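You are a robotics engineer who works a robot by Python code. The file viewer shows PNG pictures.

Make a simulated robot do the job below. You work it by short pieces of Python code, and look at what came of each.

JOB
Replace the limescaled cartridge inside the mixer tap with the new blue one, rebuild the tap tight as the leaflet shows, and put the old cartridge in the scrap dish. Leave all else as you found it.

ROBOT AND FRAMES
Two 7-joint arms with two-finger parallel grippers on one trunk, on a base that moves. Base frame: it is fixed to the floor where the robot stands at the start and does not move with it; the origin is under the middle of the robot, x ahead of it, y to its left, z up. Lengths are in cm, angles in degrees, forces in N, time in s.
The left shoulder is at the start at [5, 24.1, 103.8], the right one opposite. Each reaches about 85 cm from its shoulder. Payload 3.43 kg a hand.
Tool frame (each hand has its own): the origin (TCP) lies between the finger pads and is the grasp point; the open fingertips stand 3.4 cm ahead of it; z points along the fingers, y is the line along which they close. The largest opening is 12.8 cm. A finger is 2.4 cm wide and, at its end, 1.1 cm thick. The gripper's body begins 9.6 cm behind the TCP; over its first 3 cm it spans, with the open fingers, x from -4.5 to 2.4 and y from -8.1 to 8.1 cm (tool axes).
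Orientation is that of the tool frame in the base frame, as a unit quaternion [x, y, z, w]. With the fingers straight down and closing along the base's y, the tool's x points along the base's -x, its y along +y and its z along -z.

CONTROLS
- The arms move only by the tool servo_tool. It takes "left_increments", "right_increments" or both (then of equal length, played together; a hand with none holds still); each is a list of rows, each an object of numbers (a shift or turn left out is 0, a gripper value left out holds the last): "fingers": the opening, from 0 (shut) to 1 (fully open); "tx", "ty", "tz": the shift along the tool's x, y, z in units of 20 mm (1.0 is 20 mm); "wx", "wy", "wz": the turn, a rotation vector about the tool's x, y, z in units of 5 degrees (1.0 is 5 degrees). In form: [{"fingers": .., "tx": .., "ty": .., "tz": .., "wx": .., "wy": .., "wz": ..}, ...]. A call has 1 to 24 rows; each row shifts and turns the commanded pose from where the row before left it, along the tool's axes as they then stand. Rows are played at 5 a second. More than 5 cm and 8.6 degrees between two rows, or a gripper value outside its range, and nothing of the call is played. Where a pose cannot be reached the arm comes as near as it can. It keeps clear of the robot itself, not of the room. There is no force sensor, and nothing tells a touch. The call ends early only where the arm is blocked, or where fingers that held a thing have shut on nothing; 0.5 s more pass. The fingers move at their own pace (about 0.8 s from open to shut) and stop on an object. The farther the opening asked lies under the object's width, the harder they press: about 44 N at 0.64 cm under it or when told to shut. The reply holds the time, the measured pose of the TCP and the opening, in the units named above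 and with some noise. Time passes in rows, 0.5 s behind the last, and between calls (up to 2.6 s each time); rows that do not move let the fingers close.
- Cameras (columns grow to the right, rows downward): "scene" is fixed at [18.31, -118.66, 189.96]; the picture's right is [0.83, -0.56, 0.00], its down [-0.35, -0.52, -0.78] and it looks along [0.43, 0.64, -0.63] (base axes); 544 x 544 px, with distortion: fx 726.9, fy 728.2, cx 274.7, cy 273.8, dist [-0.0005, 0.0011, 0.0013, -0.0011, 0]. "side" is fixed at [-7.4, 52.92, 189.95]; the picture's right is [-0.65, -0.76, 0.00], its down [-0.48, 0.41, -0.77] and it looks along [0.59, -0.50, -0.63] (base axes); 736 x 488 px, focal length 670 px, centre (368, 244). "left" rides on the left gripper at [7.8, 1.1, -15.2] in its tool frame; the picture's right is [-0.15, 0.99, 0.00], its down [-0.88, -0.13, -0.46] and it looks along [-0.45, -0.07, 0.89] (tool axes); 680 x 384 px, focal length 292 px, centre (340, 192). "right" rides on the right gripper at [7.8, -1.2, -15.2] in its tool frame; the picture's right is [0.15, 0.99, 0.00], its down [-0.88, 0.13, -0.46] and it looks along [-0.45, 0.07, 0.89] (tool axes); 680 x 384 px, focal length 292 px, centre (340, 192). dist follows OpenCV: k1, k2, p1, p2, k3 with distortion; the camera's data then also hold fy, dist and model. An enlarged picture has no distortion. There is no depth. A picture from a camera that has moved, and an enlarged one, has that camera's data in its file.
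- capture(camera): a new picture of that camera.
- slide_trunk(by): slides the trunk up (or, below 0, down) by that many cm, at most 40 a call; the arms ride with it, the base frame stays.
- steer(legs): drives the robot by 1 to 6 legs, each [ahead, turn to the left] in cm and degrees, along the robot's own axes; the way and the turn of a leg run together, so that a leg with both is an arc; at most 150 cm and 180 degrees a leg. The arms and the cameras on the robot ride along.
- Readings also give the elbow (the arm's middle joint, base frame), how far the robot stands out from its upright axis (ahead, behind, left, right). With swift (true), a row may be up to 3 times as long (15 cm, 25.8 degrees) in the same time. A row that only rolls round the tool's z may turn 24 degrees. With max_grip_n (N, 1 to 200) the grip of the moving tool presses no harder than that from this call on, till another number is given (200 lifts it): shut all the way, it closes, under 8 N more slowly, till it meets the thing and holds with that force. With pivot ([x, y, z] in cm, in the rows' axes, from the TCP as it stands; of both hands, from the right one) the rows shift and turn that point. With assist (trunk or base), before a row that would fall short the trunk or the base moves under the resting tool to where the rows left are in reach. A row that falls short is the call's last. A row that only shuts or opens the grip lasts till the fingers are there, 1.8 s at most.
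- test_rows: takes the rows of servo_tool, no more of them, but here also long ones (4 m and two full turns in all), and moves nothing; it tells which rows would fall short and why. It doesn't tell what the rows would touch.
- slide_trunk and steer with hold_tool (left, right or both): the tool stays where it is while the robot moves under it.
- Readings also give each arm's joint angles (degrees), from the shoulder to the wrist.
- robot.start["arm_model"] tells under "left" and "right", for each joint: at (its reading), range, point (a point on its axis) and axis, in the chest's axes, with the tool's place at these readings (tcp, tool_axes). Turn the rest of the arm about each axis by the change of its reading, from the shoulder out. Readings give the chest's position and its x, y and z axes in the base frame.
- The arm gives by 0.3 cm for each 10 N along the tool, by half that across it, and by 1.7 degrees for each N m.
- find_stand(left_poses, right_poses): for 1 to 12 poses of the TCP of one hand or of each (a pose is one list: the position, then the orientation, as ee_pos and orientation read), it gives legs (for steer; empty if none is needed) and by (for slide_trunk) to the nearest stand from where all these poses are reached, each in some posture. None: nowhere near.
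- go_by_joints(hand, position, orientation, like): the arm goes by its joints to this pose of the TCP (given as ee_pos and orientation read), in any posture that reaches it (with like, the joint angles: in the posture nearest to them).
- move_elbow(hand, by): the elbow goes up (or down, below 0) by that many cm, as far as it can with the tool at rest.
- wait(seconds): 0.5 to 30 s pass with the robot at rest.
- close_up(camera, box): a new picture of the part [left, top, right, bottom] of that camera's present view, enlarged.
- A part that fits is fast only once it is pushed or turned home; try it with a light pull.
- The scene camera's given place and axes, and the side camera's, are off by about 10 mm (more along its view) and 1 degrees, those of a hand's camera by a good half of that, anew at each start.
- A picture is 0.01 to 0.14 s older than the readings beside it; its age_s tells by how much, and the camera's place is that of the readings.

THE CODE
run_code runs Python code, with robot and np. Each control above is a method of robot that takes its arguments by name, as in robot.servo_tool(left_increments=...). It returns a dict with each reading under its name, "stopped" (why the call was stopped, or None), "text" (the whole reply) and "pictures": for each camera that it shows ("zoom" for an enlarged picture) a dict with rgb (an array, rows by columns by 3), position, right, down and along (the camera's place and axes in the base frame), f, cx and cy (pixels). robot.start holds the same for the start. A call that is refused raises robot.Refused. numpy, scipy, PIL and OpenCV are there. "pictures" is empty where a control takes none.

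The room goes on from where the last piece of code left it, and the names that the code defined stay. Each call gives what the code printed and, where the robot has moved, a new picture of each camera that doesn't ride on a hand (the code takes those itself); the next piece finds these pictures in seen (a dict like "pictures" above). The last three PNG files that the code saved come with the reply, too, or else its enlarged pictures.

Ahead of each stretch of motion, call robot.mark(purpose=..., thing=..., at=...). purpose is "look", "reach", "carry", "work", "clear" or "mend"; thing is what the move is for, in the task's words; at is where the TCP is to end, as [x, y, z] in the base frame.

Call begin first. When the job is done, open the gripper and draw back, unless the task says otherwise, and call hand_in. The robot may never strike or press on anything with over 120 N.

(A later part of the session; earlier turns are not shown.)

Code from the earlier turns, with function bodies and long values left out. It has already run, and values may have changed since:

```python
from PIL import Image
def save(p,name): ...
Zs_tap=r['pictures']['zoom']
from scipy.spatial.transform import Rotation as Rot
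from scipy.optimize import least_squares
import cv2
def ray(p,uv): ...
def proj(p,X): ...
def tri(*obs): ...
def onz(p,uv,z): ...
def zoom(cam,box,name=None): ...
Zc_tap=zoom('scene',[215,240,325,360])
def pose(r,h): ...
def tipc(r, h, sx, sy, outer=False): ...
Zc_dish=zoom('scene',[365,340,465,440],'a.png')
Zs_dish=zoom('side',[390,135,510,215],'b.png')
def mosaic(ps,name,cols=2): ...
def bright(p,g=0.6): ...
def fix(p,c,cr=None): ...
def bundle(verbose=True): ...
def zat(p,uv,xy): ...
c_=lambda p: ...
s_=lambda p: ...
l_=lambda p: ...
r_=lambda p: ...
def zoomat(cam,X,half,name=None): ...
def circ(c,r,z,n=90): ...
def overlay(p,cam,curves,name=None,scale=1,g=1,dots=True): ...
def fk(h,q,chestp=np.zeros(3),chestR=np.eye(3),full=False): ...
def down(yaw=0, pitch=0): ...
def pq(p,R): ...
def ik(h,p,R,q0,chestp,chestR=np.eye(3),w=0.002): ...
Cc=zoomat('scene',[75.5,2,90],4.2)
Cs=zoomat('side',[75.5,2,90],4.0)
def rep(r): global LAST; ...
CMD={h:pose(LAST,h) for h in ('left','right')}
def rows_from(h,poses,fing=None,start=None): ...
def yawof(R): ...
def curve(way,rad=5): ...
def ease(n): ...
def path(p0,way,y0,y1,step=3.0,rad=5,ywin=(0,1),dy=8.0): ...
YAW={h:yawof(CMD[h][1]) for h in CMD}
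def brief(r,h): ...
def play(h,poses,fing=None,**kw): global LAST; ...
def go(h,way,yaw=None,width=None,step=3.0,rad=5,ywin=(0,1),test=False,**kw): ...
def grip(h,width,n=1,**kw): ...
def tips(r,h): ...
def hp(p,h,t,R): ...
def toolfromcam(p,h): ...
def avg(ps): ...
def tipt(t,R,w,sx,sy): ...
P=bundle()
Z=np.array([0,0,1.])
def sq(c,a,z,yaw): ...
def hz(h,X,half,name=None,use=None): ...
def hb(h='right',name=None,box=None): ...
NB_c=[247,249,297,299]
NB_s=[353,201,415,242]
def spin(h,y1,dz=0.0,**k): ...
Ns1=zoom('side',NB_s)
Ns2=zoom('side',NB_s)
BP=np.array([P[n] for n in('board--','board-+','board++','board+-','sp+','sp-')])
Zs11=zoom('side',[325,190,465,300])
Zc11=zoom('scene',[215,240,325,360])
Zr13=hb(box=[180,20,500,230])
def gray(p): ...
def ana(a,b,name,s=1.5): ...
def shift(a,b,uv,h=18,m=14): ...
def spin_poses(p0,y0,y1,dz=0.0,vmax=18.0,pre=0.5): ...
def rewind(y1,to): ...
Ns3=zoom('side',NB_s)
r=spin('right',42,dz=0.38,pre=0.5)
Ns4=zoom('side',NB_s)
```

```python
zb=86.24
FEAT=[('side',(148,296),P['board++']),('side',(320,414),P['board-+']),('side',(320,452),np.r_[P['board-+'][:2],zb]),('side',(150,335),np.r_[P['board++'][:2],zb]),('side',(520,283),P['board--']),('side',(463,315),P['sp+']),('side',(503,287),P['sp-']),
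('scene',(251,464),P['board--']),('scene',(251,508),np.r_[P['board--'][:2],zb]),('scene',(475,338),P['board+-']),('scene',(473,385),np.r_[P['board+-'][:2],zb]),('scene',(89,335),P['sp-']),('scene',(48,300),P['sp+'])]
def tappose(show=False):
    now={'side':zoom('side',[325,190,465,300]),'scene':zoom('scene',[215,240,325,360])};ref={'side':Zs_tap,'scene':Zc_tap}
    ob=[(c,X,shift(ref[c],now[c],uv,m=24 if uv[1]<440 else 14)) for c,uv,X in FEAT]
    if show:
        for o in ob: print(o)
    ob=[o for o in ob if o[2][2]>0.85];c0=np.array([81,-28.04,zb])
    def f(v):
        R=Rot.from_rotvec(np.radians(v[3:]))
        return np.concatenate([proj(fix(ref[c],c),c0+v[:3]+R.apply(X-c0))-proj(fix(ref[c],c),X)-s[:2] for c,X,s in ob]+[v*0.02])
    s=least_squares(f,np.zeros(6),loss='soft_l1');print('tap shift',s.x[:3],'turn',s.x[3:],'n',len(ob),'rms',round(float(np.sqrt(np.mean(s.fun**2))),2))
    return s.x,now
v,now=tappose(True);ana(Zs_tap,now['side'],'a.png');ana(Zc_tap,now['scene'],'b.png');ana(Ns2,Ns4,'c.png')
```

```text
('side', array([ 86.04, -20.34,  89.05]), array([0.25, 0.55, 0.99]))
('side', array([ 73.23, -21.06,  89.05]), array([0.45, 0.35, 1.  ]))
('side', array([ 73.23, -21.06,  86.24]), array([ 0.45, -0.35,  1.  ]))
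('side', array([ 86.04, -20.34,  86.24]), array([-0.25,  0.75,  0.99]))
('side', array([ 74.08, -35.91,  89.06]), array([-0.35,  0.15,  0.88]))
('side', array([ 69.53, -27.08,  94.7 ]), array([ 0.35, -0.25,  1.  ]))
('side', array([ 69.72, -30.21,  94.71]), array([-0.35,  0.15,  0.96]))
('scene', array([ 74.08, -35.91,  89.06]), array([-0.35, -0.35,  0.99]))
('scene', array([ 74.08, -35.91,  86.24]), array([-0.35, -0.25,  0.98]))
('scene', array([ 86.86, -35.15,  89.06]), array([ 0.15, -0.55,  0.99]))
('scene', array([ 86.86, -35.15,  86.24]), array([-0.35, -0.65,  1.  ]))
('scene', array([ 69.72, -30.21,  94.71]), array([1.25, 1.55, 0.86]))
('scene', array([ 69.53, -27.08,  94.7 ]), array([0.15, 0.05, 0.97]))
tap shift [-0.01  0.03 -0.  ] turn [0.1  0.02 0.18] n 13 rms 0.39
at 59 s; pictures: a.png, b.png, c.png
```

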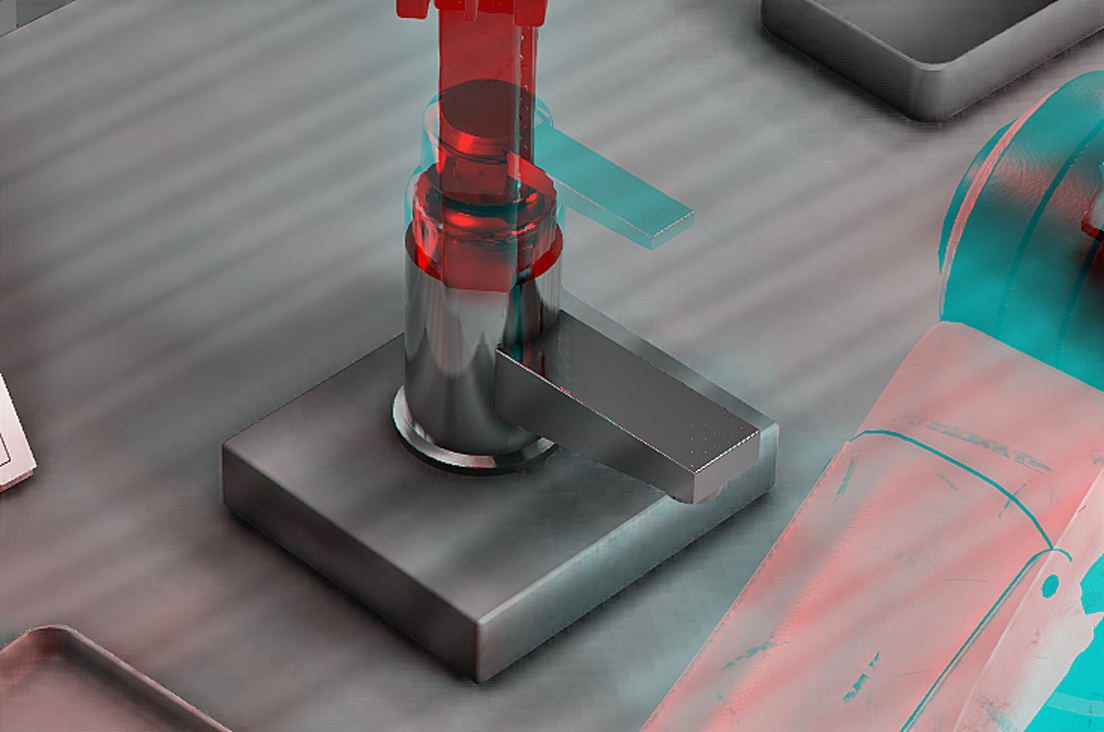

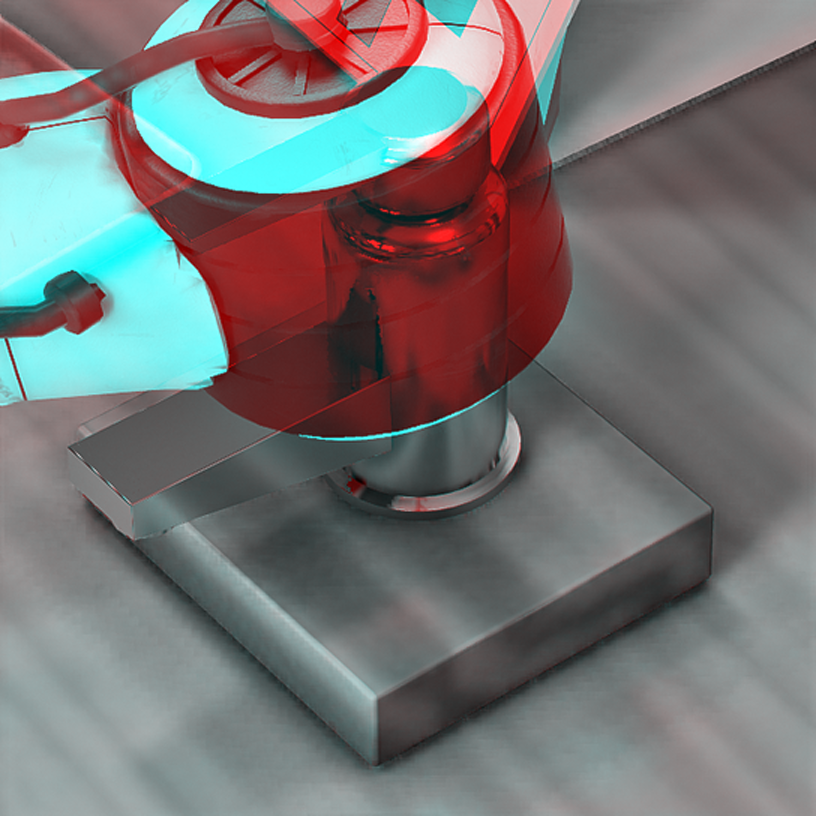

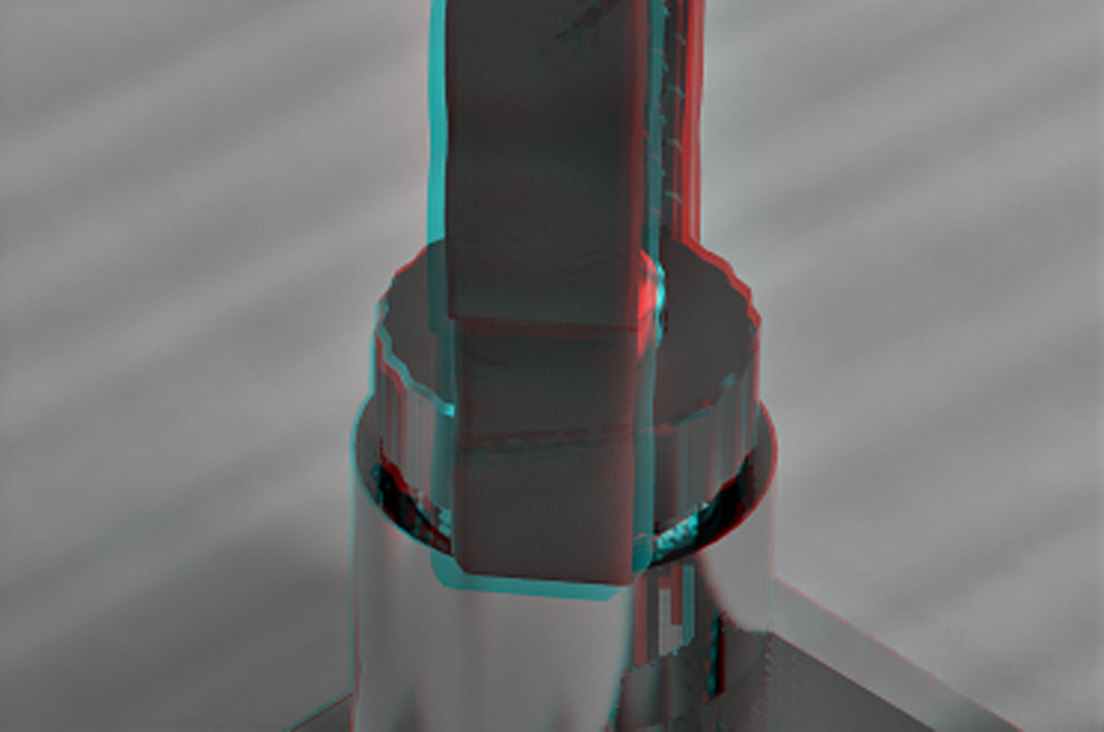

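```python
p0=CMD['right'][0]
r=play('right',[(p0+Z*d,down(42)) for d in(.12,.28)])
Ns5=zoom('side',NB_s);ana(Ns4,Ns5,'b.png');Zr16=hb(name='a.png');v,now=tappose()
print(shift(Ns4,Ns5,(480,175)),shift(Ns4,Ns5,(268,185)))
```

```text
right t 59.5 pos [ 80.93 -28.   101.23] err [-0.05  0.03 -0.36] rot err [-0.38  0.35  0.2 ] w 4.81 q [109.6, 60.2, -105.5, 96.8, -80.3, 90.9, -165.2] stopped None
cam d [-0.09 -0.08 -0.44]
tap shift [-0.01  0.03 -0.01] turn [0.06 0.05 0.19] n 13 rms 0.43
[-0.45 -0.45  1.  ] [-0.45  0.45  1.  ]
at 60 s; pictures: scene, side, b.png, a.png
```

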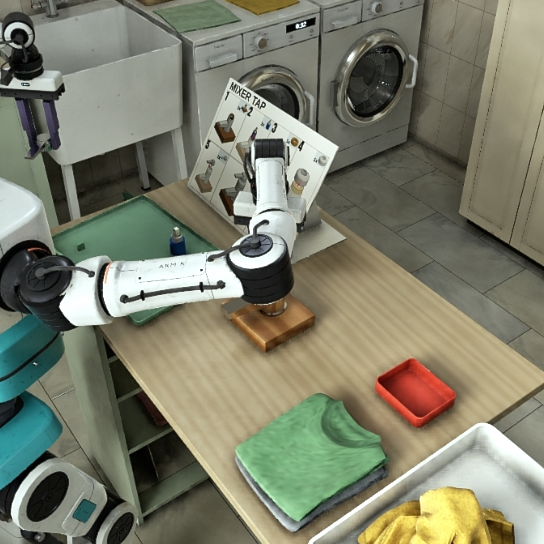

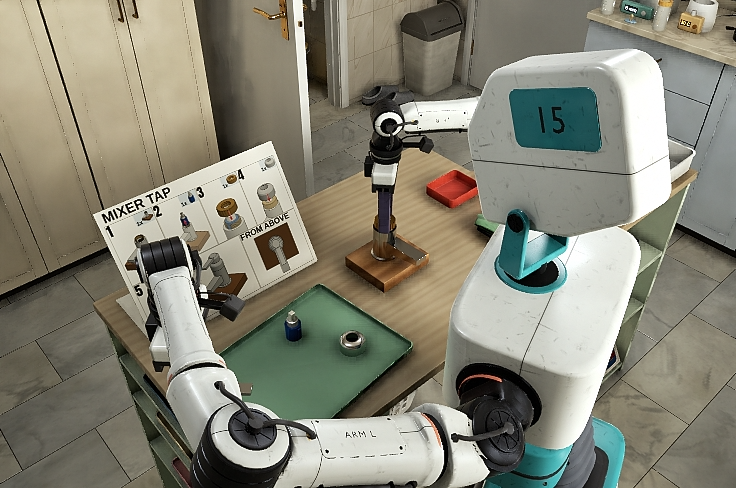

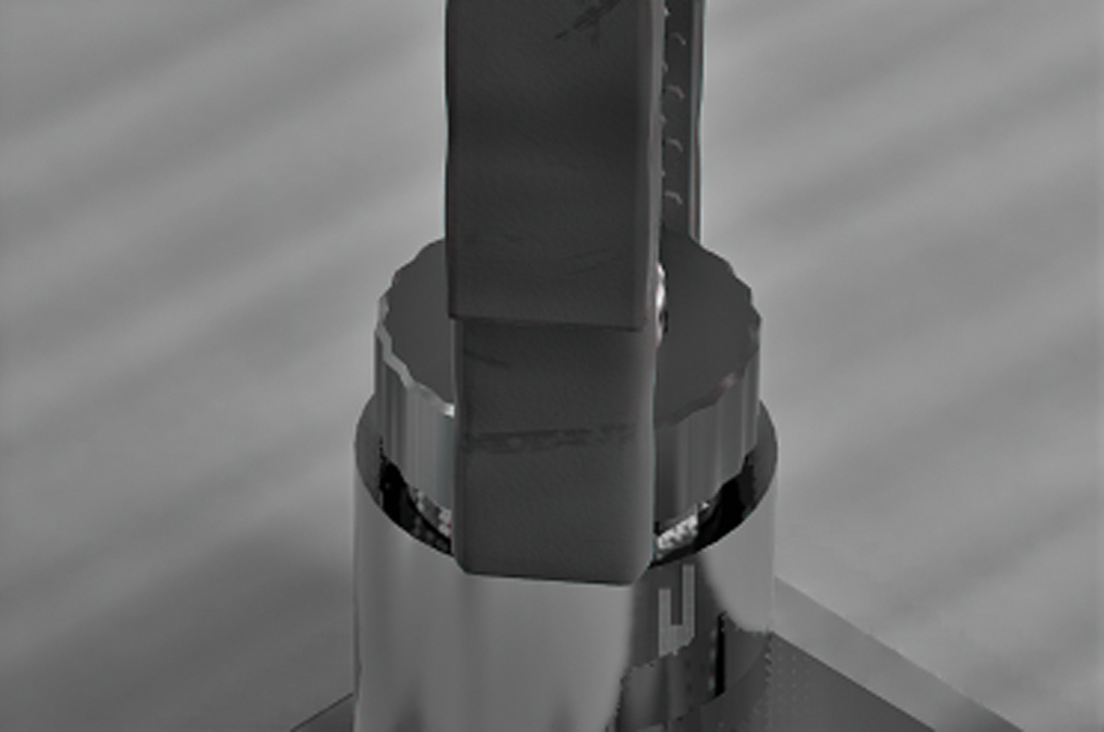

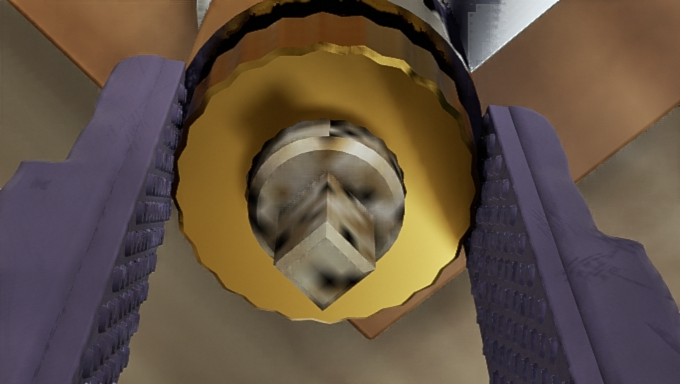

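```python
r=rewind(-286,[80.95,-28.02,101.03])
Zr17=hb(name='c.png');Ns6=zoom('side',NB_s)
assert not r['stopped']
r=spin('right',42,dz=0.55,pre=0.35)
Zr18=hb(name='a.png')
Ns7=zoom('side',NB_s);ana(Ns5,Ns7,'b.png');print(CMD['right'][0]);v,now=tappose()
```

```text
right t 65.1 pos [ 80.92 -28.05 100.93] err [-0.03 -0.03 -0.1 ] rot err [-0.02 -0.16 -0.17] w 4.81 q [121.4, 57.6, -121.7, 96.9, -74.5, 83.7, 161.7] stopped None
cam d [0.04 0.12 0.  ]
right t 69.9 pos [ 81.06 -27.95 101.16] err [ 0.11  0.07 -0.42] rot err [-0.21 -0.08  0.2 ] w 4.81 q [111.1, 60.1, -107.0, 96.9, -79.8, 90.2, -165.2] stopped None
cam d [ 0.1  -0.03 -0.53]
[ 80.95 -28.02 101.58]
tap shift [-0.    0.02 -0.01] turn [0.01 0.03 0.22] n 13 rms 0.37
at 70 s; pictures: scene, side, c.png, a.png, b.png
```

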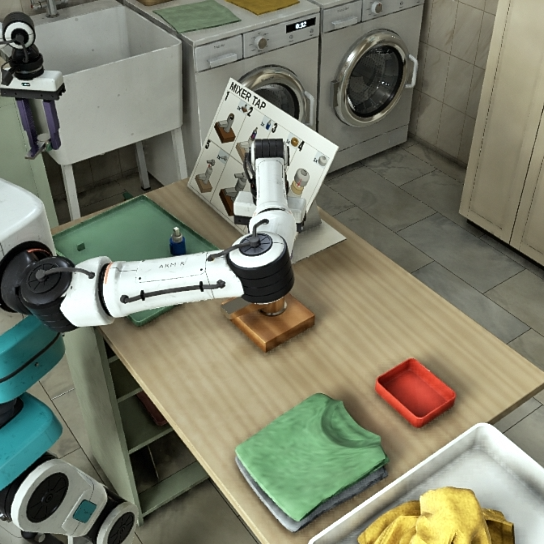

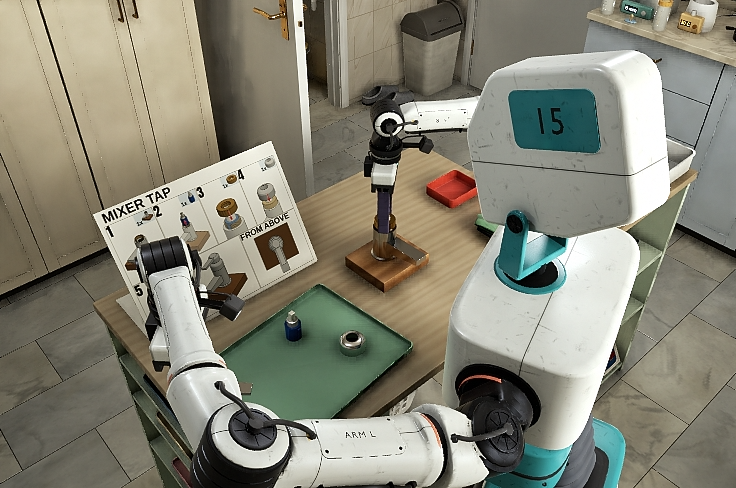

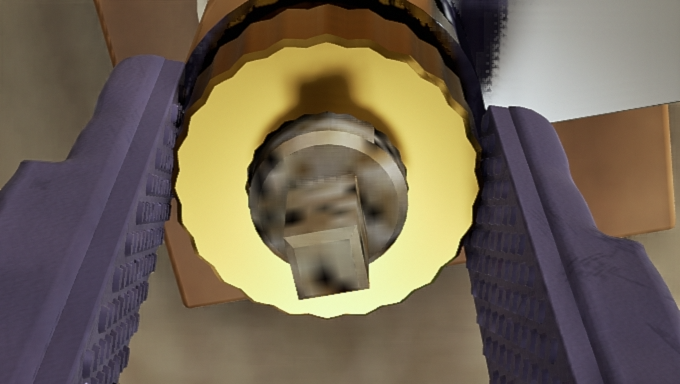

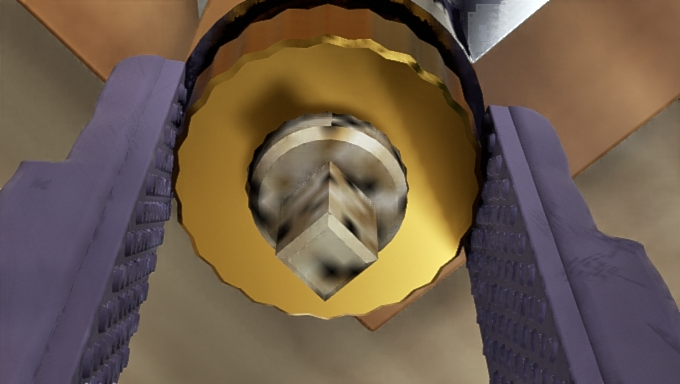

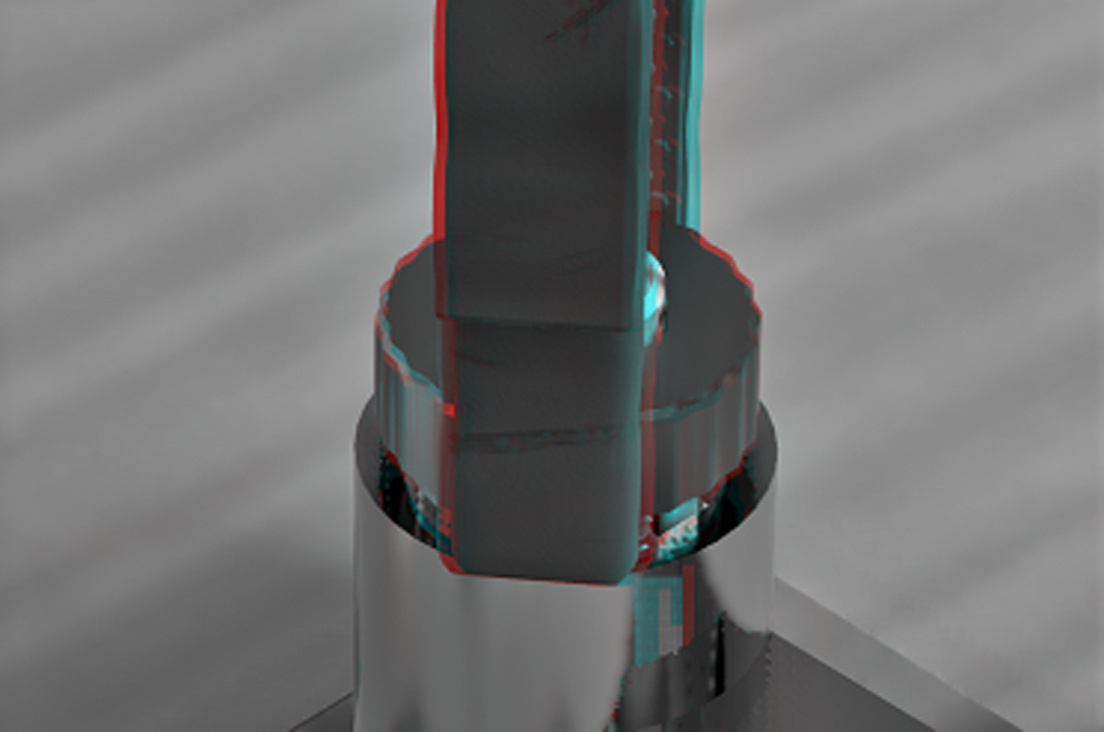

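```python
r=rewind(-286,[80.95,-28.02,101.17])
Zr19=hb(name='c.png')
assert not r['stopped']
r=spin('right',42,dz=0.5,pre=0.35)
Zr20=hb(name='a.png')
Ns8=zoom('side',NB_s);ana(Ns7,Ns8,'b.png');print(CMD['right'][0]);v,now=tappose();print(shift(Ns7,Ns8,(480,175),m=30))
```

```text
right t 75.7 pos [ 81.04 -27.98 101.21] err [0.09 0.04 0.04] rot err [ 0.   -0.   -0.26] w 4.81 q [122.2, 57.4, -122.7, 96.6, -73.8, 83.5, 161.3] stopped None
cam d [-0.06  0.03  0.12]
right t 80.6 pos [ 80.89 -27.97 101.69] err [-0.06  0.05  0.02] rot err [-0.11 -0.04 -0.06] w 4.81 q [111.3, 60.0, -106.7, 96.6, -79.5, 90.7, -165.1] stopped None
cam d [-0.16  0.14 -0.03]
[ 80.95 -28.02 101.67]
tap shift [0.01 0.03 0.  ] turn [ 0.08 -0.03  0.18] n 13 rms 0.39
[  2.45 -14.45   1.  ]
at 81 s; pictures: scene, side, c.png, a.png, b.png
```

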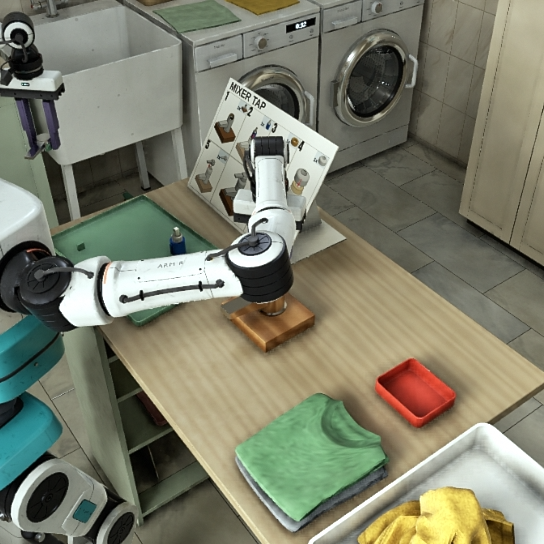

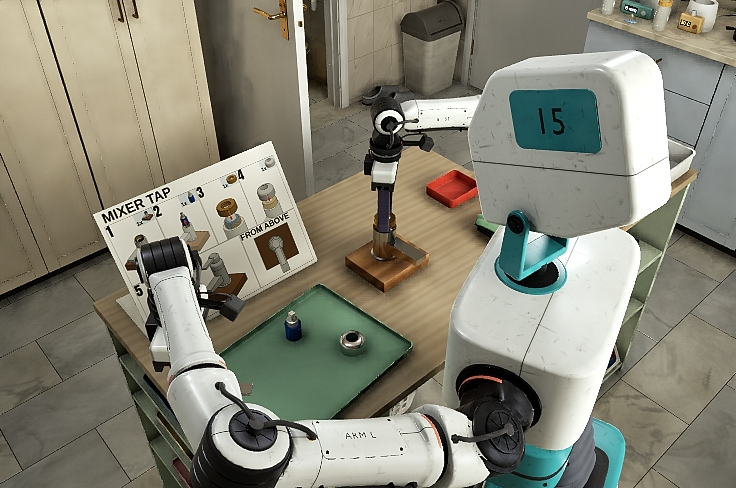

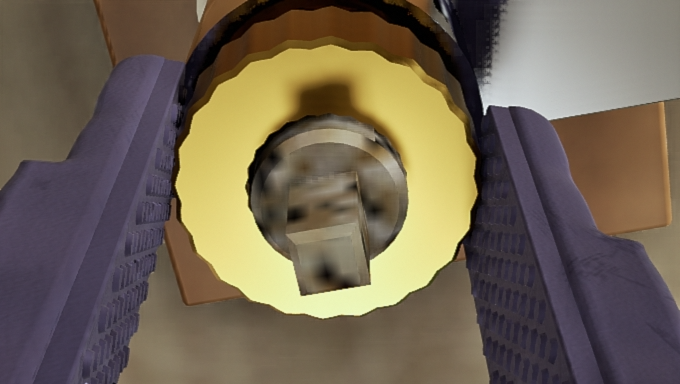

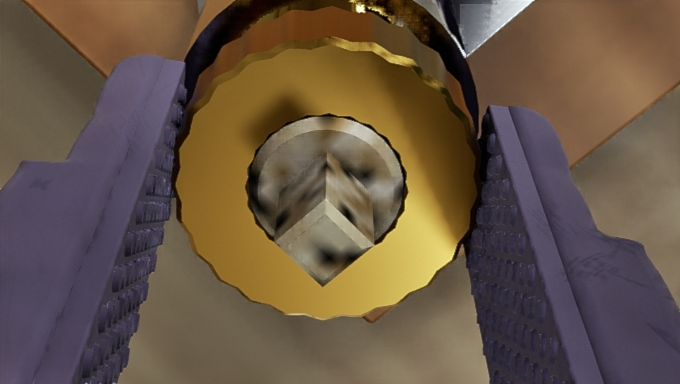

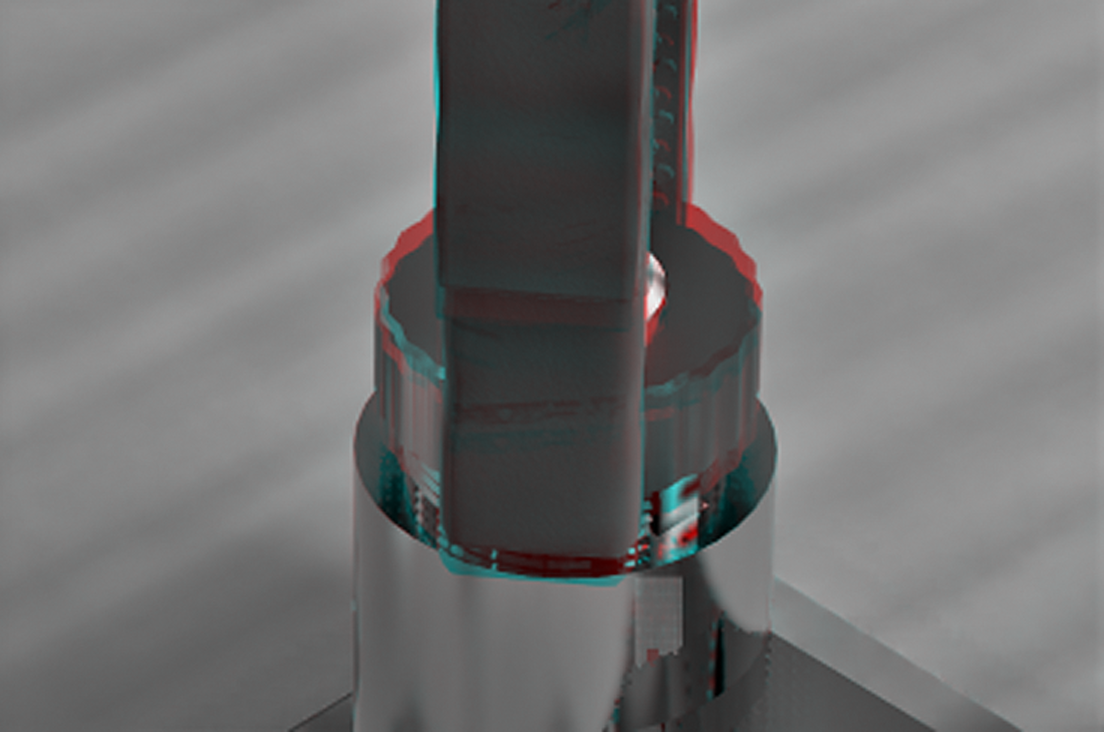

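```python
NUTT=np.array([74.0,-5.8,90.0]);NUTF=CMD['right'][0].copy()
robot.mark(purpose='carry',thing='brass nut',at=NUTT.tolist())
ps=[(NUTF+Z*d,down(42)) for d in(.3,.9,1.8)]
ps2=path(ps[-1][0],[[NUTF[0],NUTF[1],110],[NUTT[0],NUTT[1],102],NUTT],42,42,step=2.8,rad=3.8)
r=play('right',ps+ps2)
Zr21=hb(name='a.png')
Nc1=zoom('scene',NB_c,'b.png')
zoomat('side',NUTT-Z*2,4.5,'c.png');
```

```text
right t 84.9 pos [74.1  -5.66 90.  ] err [0.1  0.14 0.  ] rot err [-0.11 -0.04 -0.31] w 4.81 q [96.5, 25.8, -108.5, 90.3, -84.1, 74.5, -137.3] stopped None
cam d [ 0.03  0.22 -0.1 ]
at 85 s; pictures: scene, side, a.png, b.png, c.png
```

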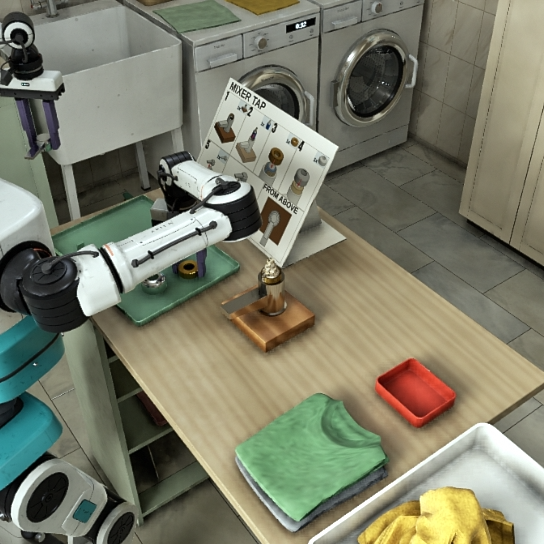

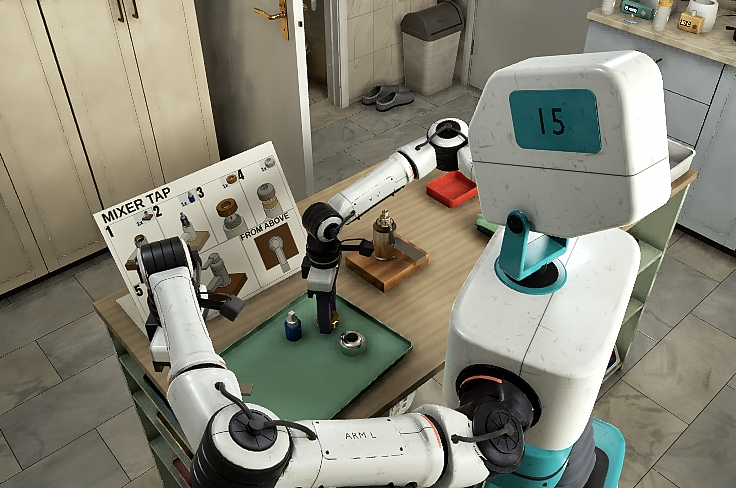

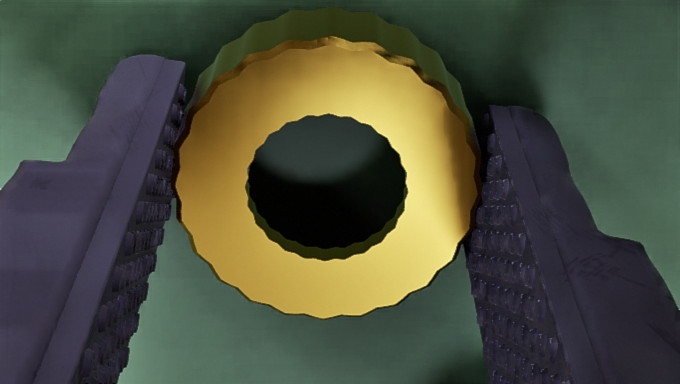

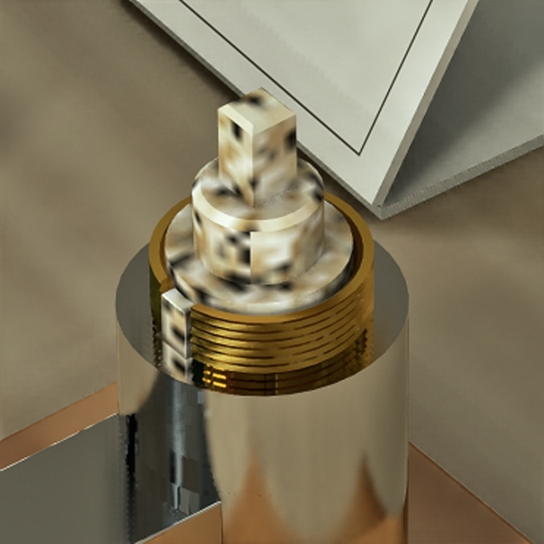

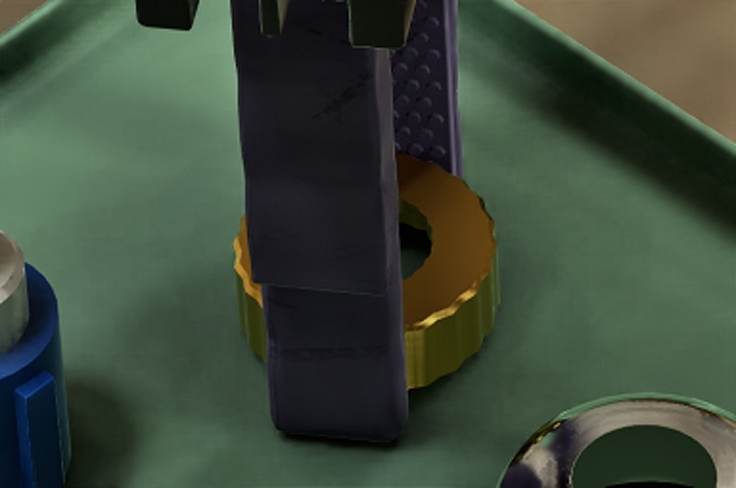

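```python
Ns_old=zoom('side',NB_s,'c.png')
robot.mark(purpose='clear',thing='brass nut',at=[74,-5.8,97])
grip('right',6.2)
OLD=np.array([80.96,-28.05,103.5])
robot.mark(purpose='reach',thing='old cartridge',at=OLD.tolist())
ps=path(CMD['right'][0],[[NUTT[0],NUTT[1],105],[OLD[0],OLD[1],110.5],OLD],42,3.5,step=3.0,rad=4,ywin=(.15,.85))
f=[None]*len(ps);f[5]=3.2/12.8
r=play('right',ps,f);YAW['right']=3.5
Zr22=hb()
cv=[sq(OLD,1.0,101.62,3.5),circ(OLD,1.2,99.82,30),circ(OLD,2.65,97.12,50)]
overlay(Zr22,'right',cv,'a.png',1.6);zoom('side',NB_s,'b.png');
```

```text
right t 85.6 pos [74.1  -5.65 89.99] err [ 0.1   0.15 -0.01] rot err [-0.11 -0.04 -0.31] w 6.2 q [96.5, 25.8, -108.5, 90.3, -84.1, 74.5, -137.3] stopped None
right t 89.4 pos [ 80.83 -28.05 103.44] err [-0.13  0.   -0.06] rot err [-0.    0.11  0.05] w 3.25 q [115.3, 59.3, -109.0, 95.8, -77.0, 91.9, -127.4] stopped None
cam d [-0.15  0.07  0.06]
at 89 s; pictures: scene, side, c.png, a.png, b.png
```

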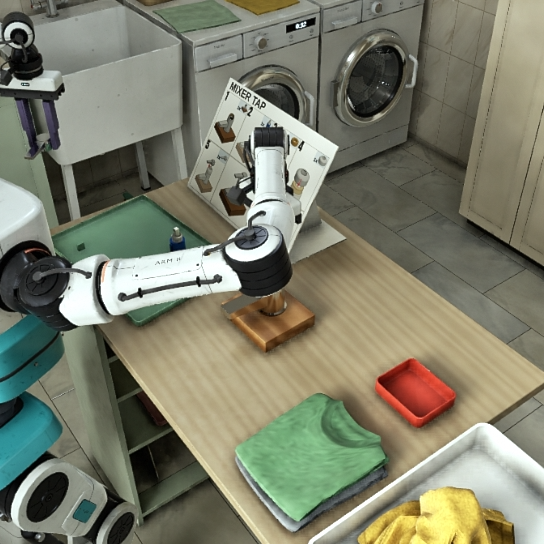

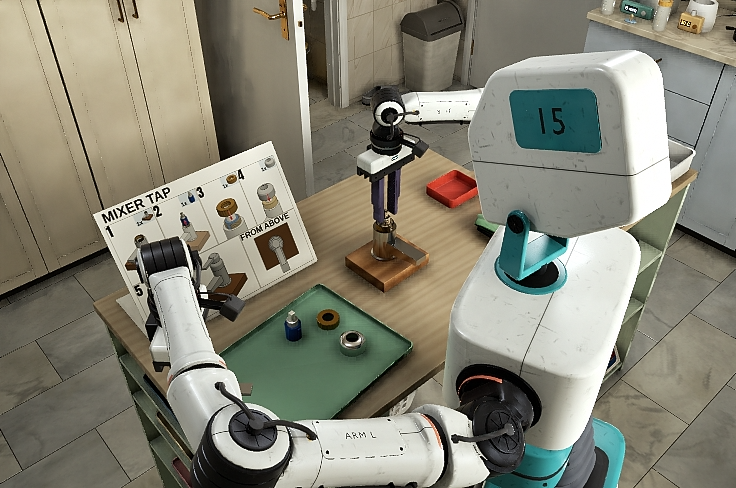

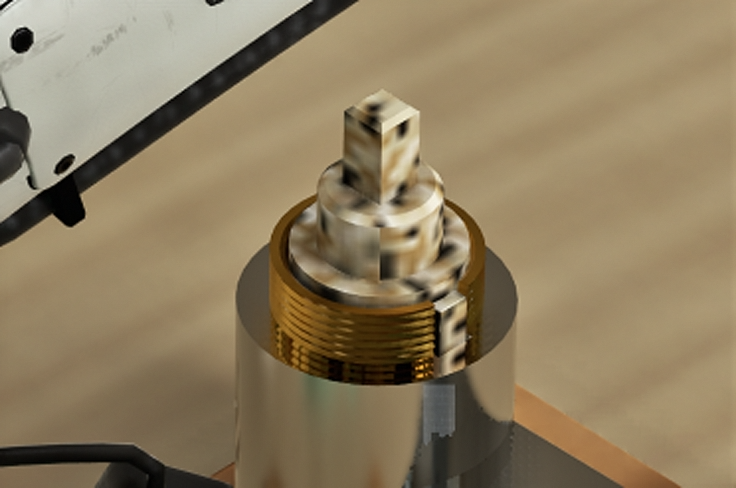

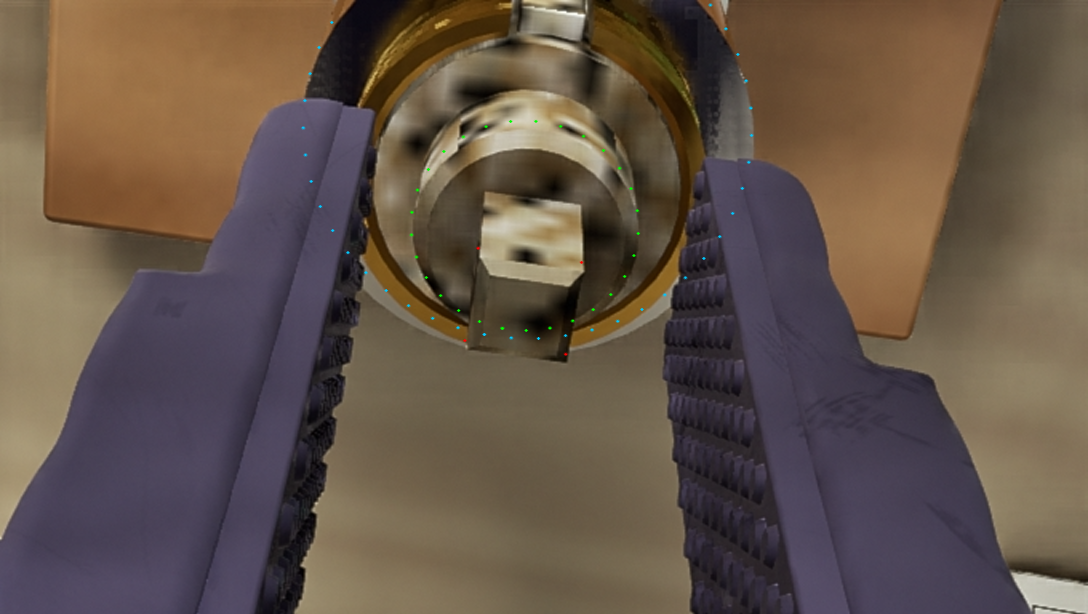

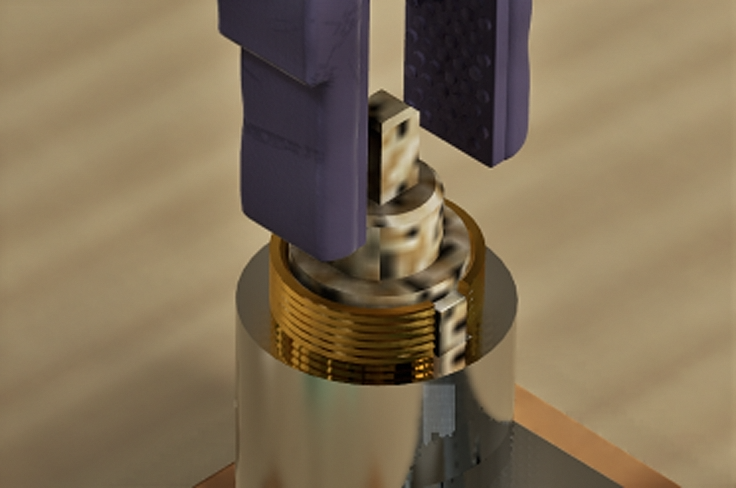

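```python
OLD=np.array([81.0,-28.04,103.5])
r=play('right',[(OLD,down(3.5))]*2,[2.0/12.8,0.0])
HB2=[275,105,388,169]
Zr23=hb(box=HB2);Zr23b=hb()
robot.mark(purpose='work',thing='old cartridge',at=(OLD+Z*4.1).tolist())
r=play('right',[(OLD+Z*d,down(3.5)) for d in(.2,.55,1.0,1.7,2.5,3.3,3.85,4.1)])
Zr24=hb(box=HB2);mosaic([Zr23,Zr24,Zr23b,hb()],'a.png',2)
NB_s2=[345,188,423,240]
Ns9=zoom('side',NB_s2,'b.png');v,now=tappose()
go('right',[[OLD[0],OLD[1],113],[88.8,-60,106],[88.8,-60,95.2]],-20,test=True)
```

```text
right t 90.4 pos [ 81.1  -28.15 103.6 ] err [ 0.1  -0.11  0.1 ] rot err [-0.    0.11  0.05] w 0.87 q [115.3, 59.2, -108.8, 95.5, -77.0, 92.0, -127.5] stopped None
cam d [-0.01  0.05  0.17]
cam d [-0.01  0.05  0.17]
right t 92.3 pos [ 80.9  -27.84 107.66] err [-0.1   0.2   0.06] rot err [-0.    0.11  0.05] w 0.87 q [118.3, 57.8, -106.2, 93.0, -74.7, 97.3, -127.9] stopped None
cam d [-0.17  0.22  0.02]
cam d [-0.17  0.22  0.02]
tap shift [0.   0.02 0.01] turn [-0.04 -0.03  0.13] n 12 rms 0.21
18 every row is in reach
at 92 s; pictures: scene, side, a.png, b.png
```

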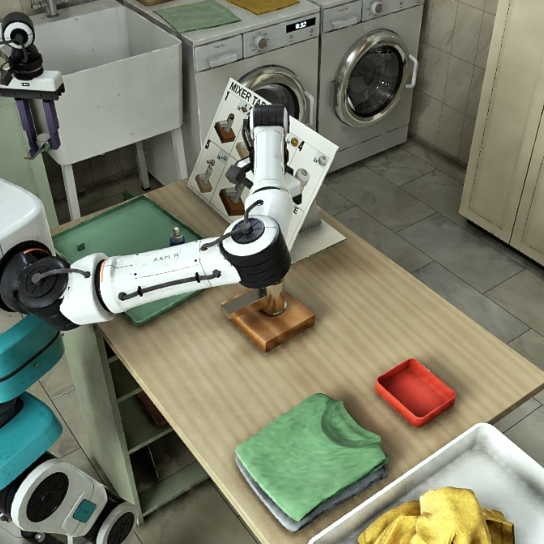

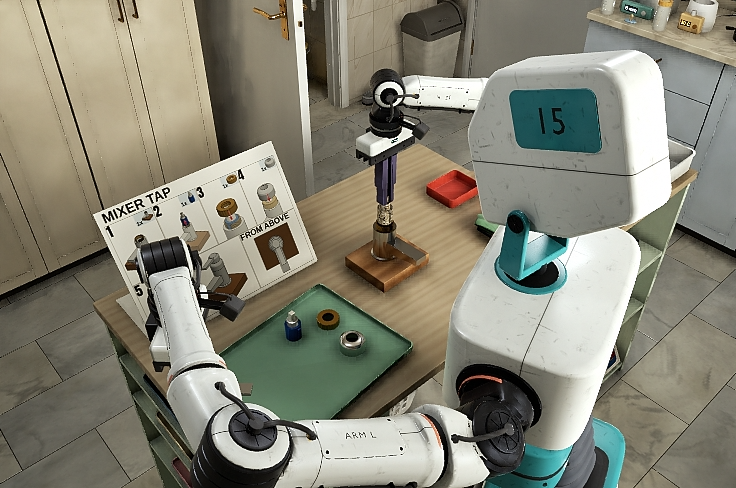

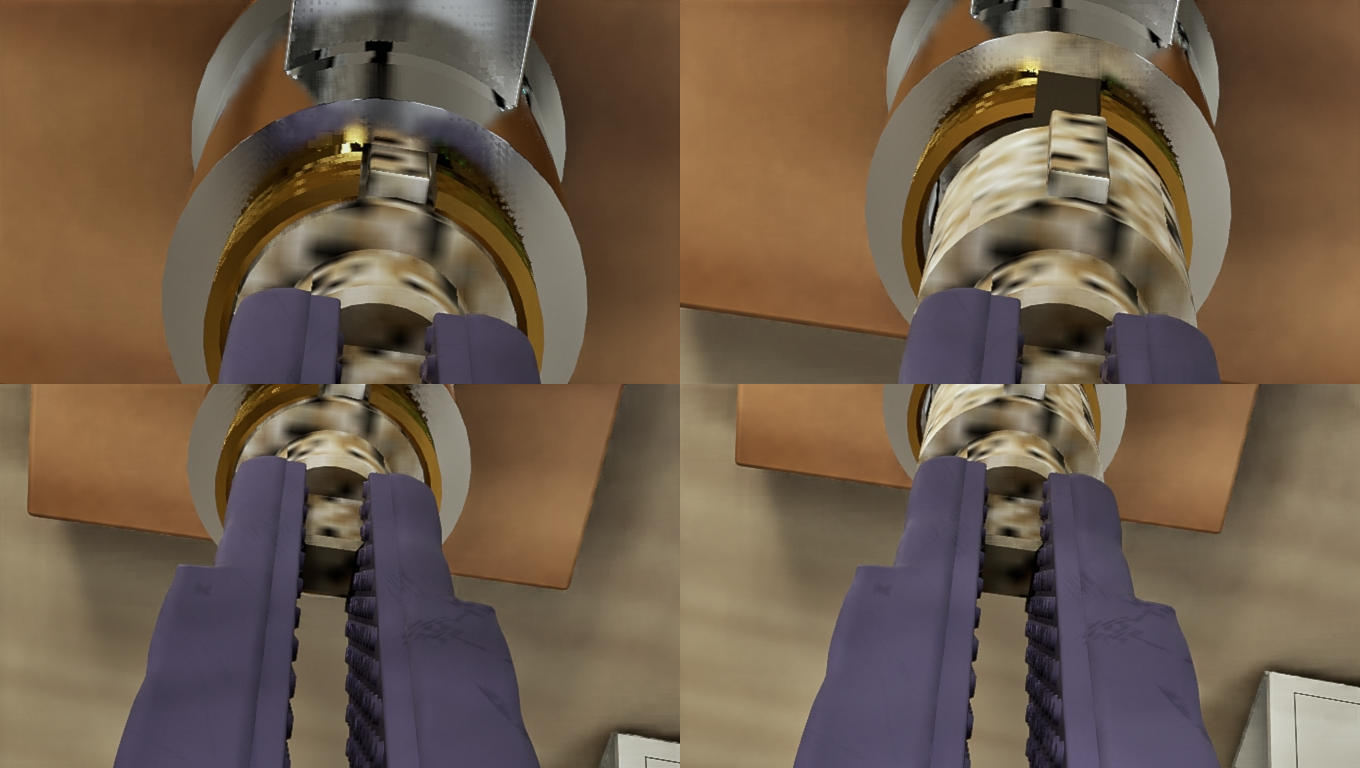

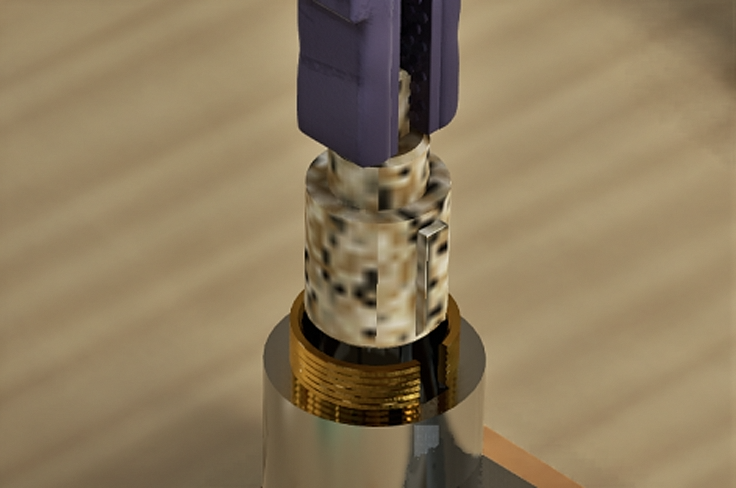

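```python
print(tri((c_(Zc_dish),(276,258)),(s_(Zs_dish),(391,304))))
DISH=np.array([89.2,-60.4,95.2])
robot.mark(purpose='carry',thing='old cartridge',at=DISH.tolist())
r=go('right',[[OLD[0],OLD[1],111],[DISH[0]-.3,DISH[1]+.3,106],DISH],-15,step=2.8,rad=4,ywin=(.1,.85))
Zr25=hb(box=[220,60,460,196],name='a.png')
Zc12=zoom('scene',[365,335,465,435],'b.png')
Ns10=zoom('side',NB_s,'c.png')
```

```text
(array([ 90.29, -61.21,  88.87]), np.float64(0.018587855003954146))
right t 96.3 pos [ 89.05 -60.47  95.13] err [-0.15 -0.07 -0.07] rot err [ 0.01  0.11 -0.29] w 0.87 q [103.0, 72.2, -111.3, 48.2, -81.0, 86.1, -168.1] stopped None
cam d [-0.26  0.02 -0.01]
at 96 s; pictures: scene, side, a.png, b.png, c.png
```

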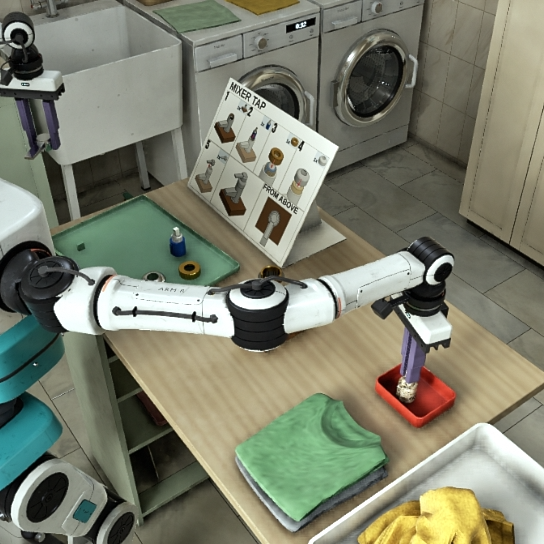

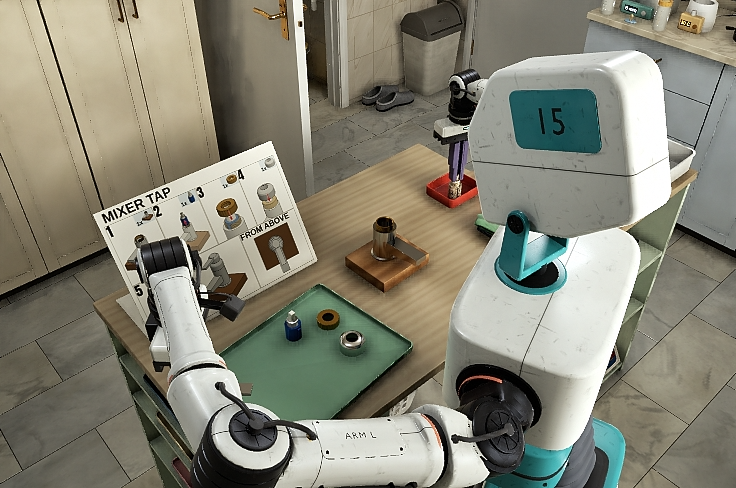

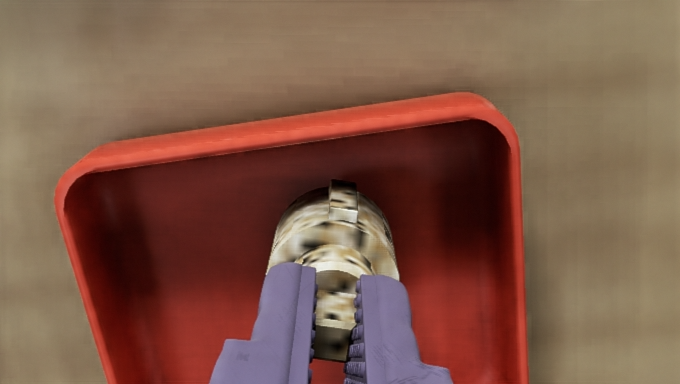

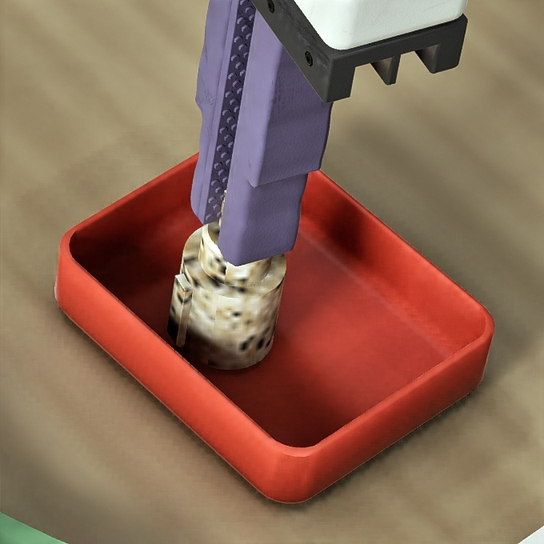

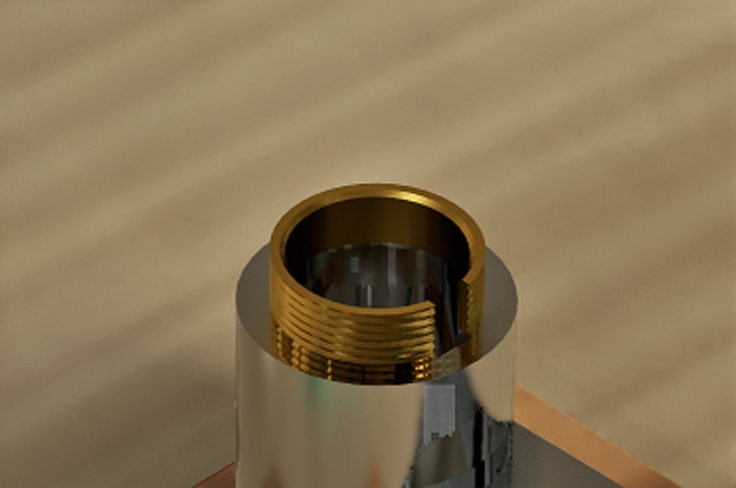

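```python
st=[tri((c_(Cc),np.array(a)/1.6),(s_(Cs),np.array(b)/1.6))[0] for a,b in [((325,158),(559,227)),((388,201),(632,177)),((246,518),(694,530)),((291,548),(741,494))]]
cn=(st[0]+st[1])/2+0.5*np.array([np.cos(np.radians(7)),np.sin(np.radians(7)),0]);print(cn)
robot.mark(purpose='clear',thing='old cartridge',at=[89.2,-60.4,101])
grip('right',3.2)
NEW=np.array([cn[0]-0.02,cn[1]-0.1,cn[2]+1.92])
robot.mark(purpose='reach',thing='new blue cartridge',at=NEW.tolist())
r=go('right',[[DISH[0]-.2,DISH[1]+.2,105],[80,-28,109],[NEW[0],NEW[1],105],NEW],7.1,step=3.9,rad=6,ywin=(.2,.85))
Zr26=hb()
cv=[sq(NEW,1.0,cn[2],7.1),circ(NEW,1.2,cn[2]-1.8,30)]
overlay(Zr26,'right',cv,'a.png',1.6);ana(Zr22,Zr26,'b.png',1.6);Zr27=hb(box=HB2,name='c.png')
```

```text
[75.72  2.08 93.12]
right t 97.0 pos [ 89.05 -60.46  95.13] err [-0.15 -0.06 -0.07] rot err [ 0.01  0.11 -0.29] w 3.18 q [102.9, 72.2, -111.3, 48.2, -80.9, 86.0, -168.1] stopped None
right t 102.2 pos [75.71  2.   94.99] err [ 0.01  0.02 -0.05] rot err [ 0.01 -0.23 -0.33] w 3.18 q [100.1, 11.2, -106.7, 71.2, -75.9, 79.5, -107.9] stopped None
cam d [ 0.1   0.16 -0.07]
cam d [ 0.1   0.16 -0.07]
at 102 s; pictures: scene, side, a.png, b.png, c.png
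```

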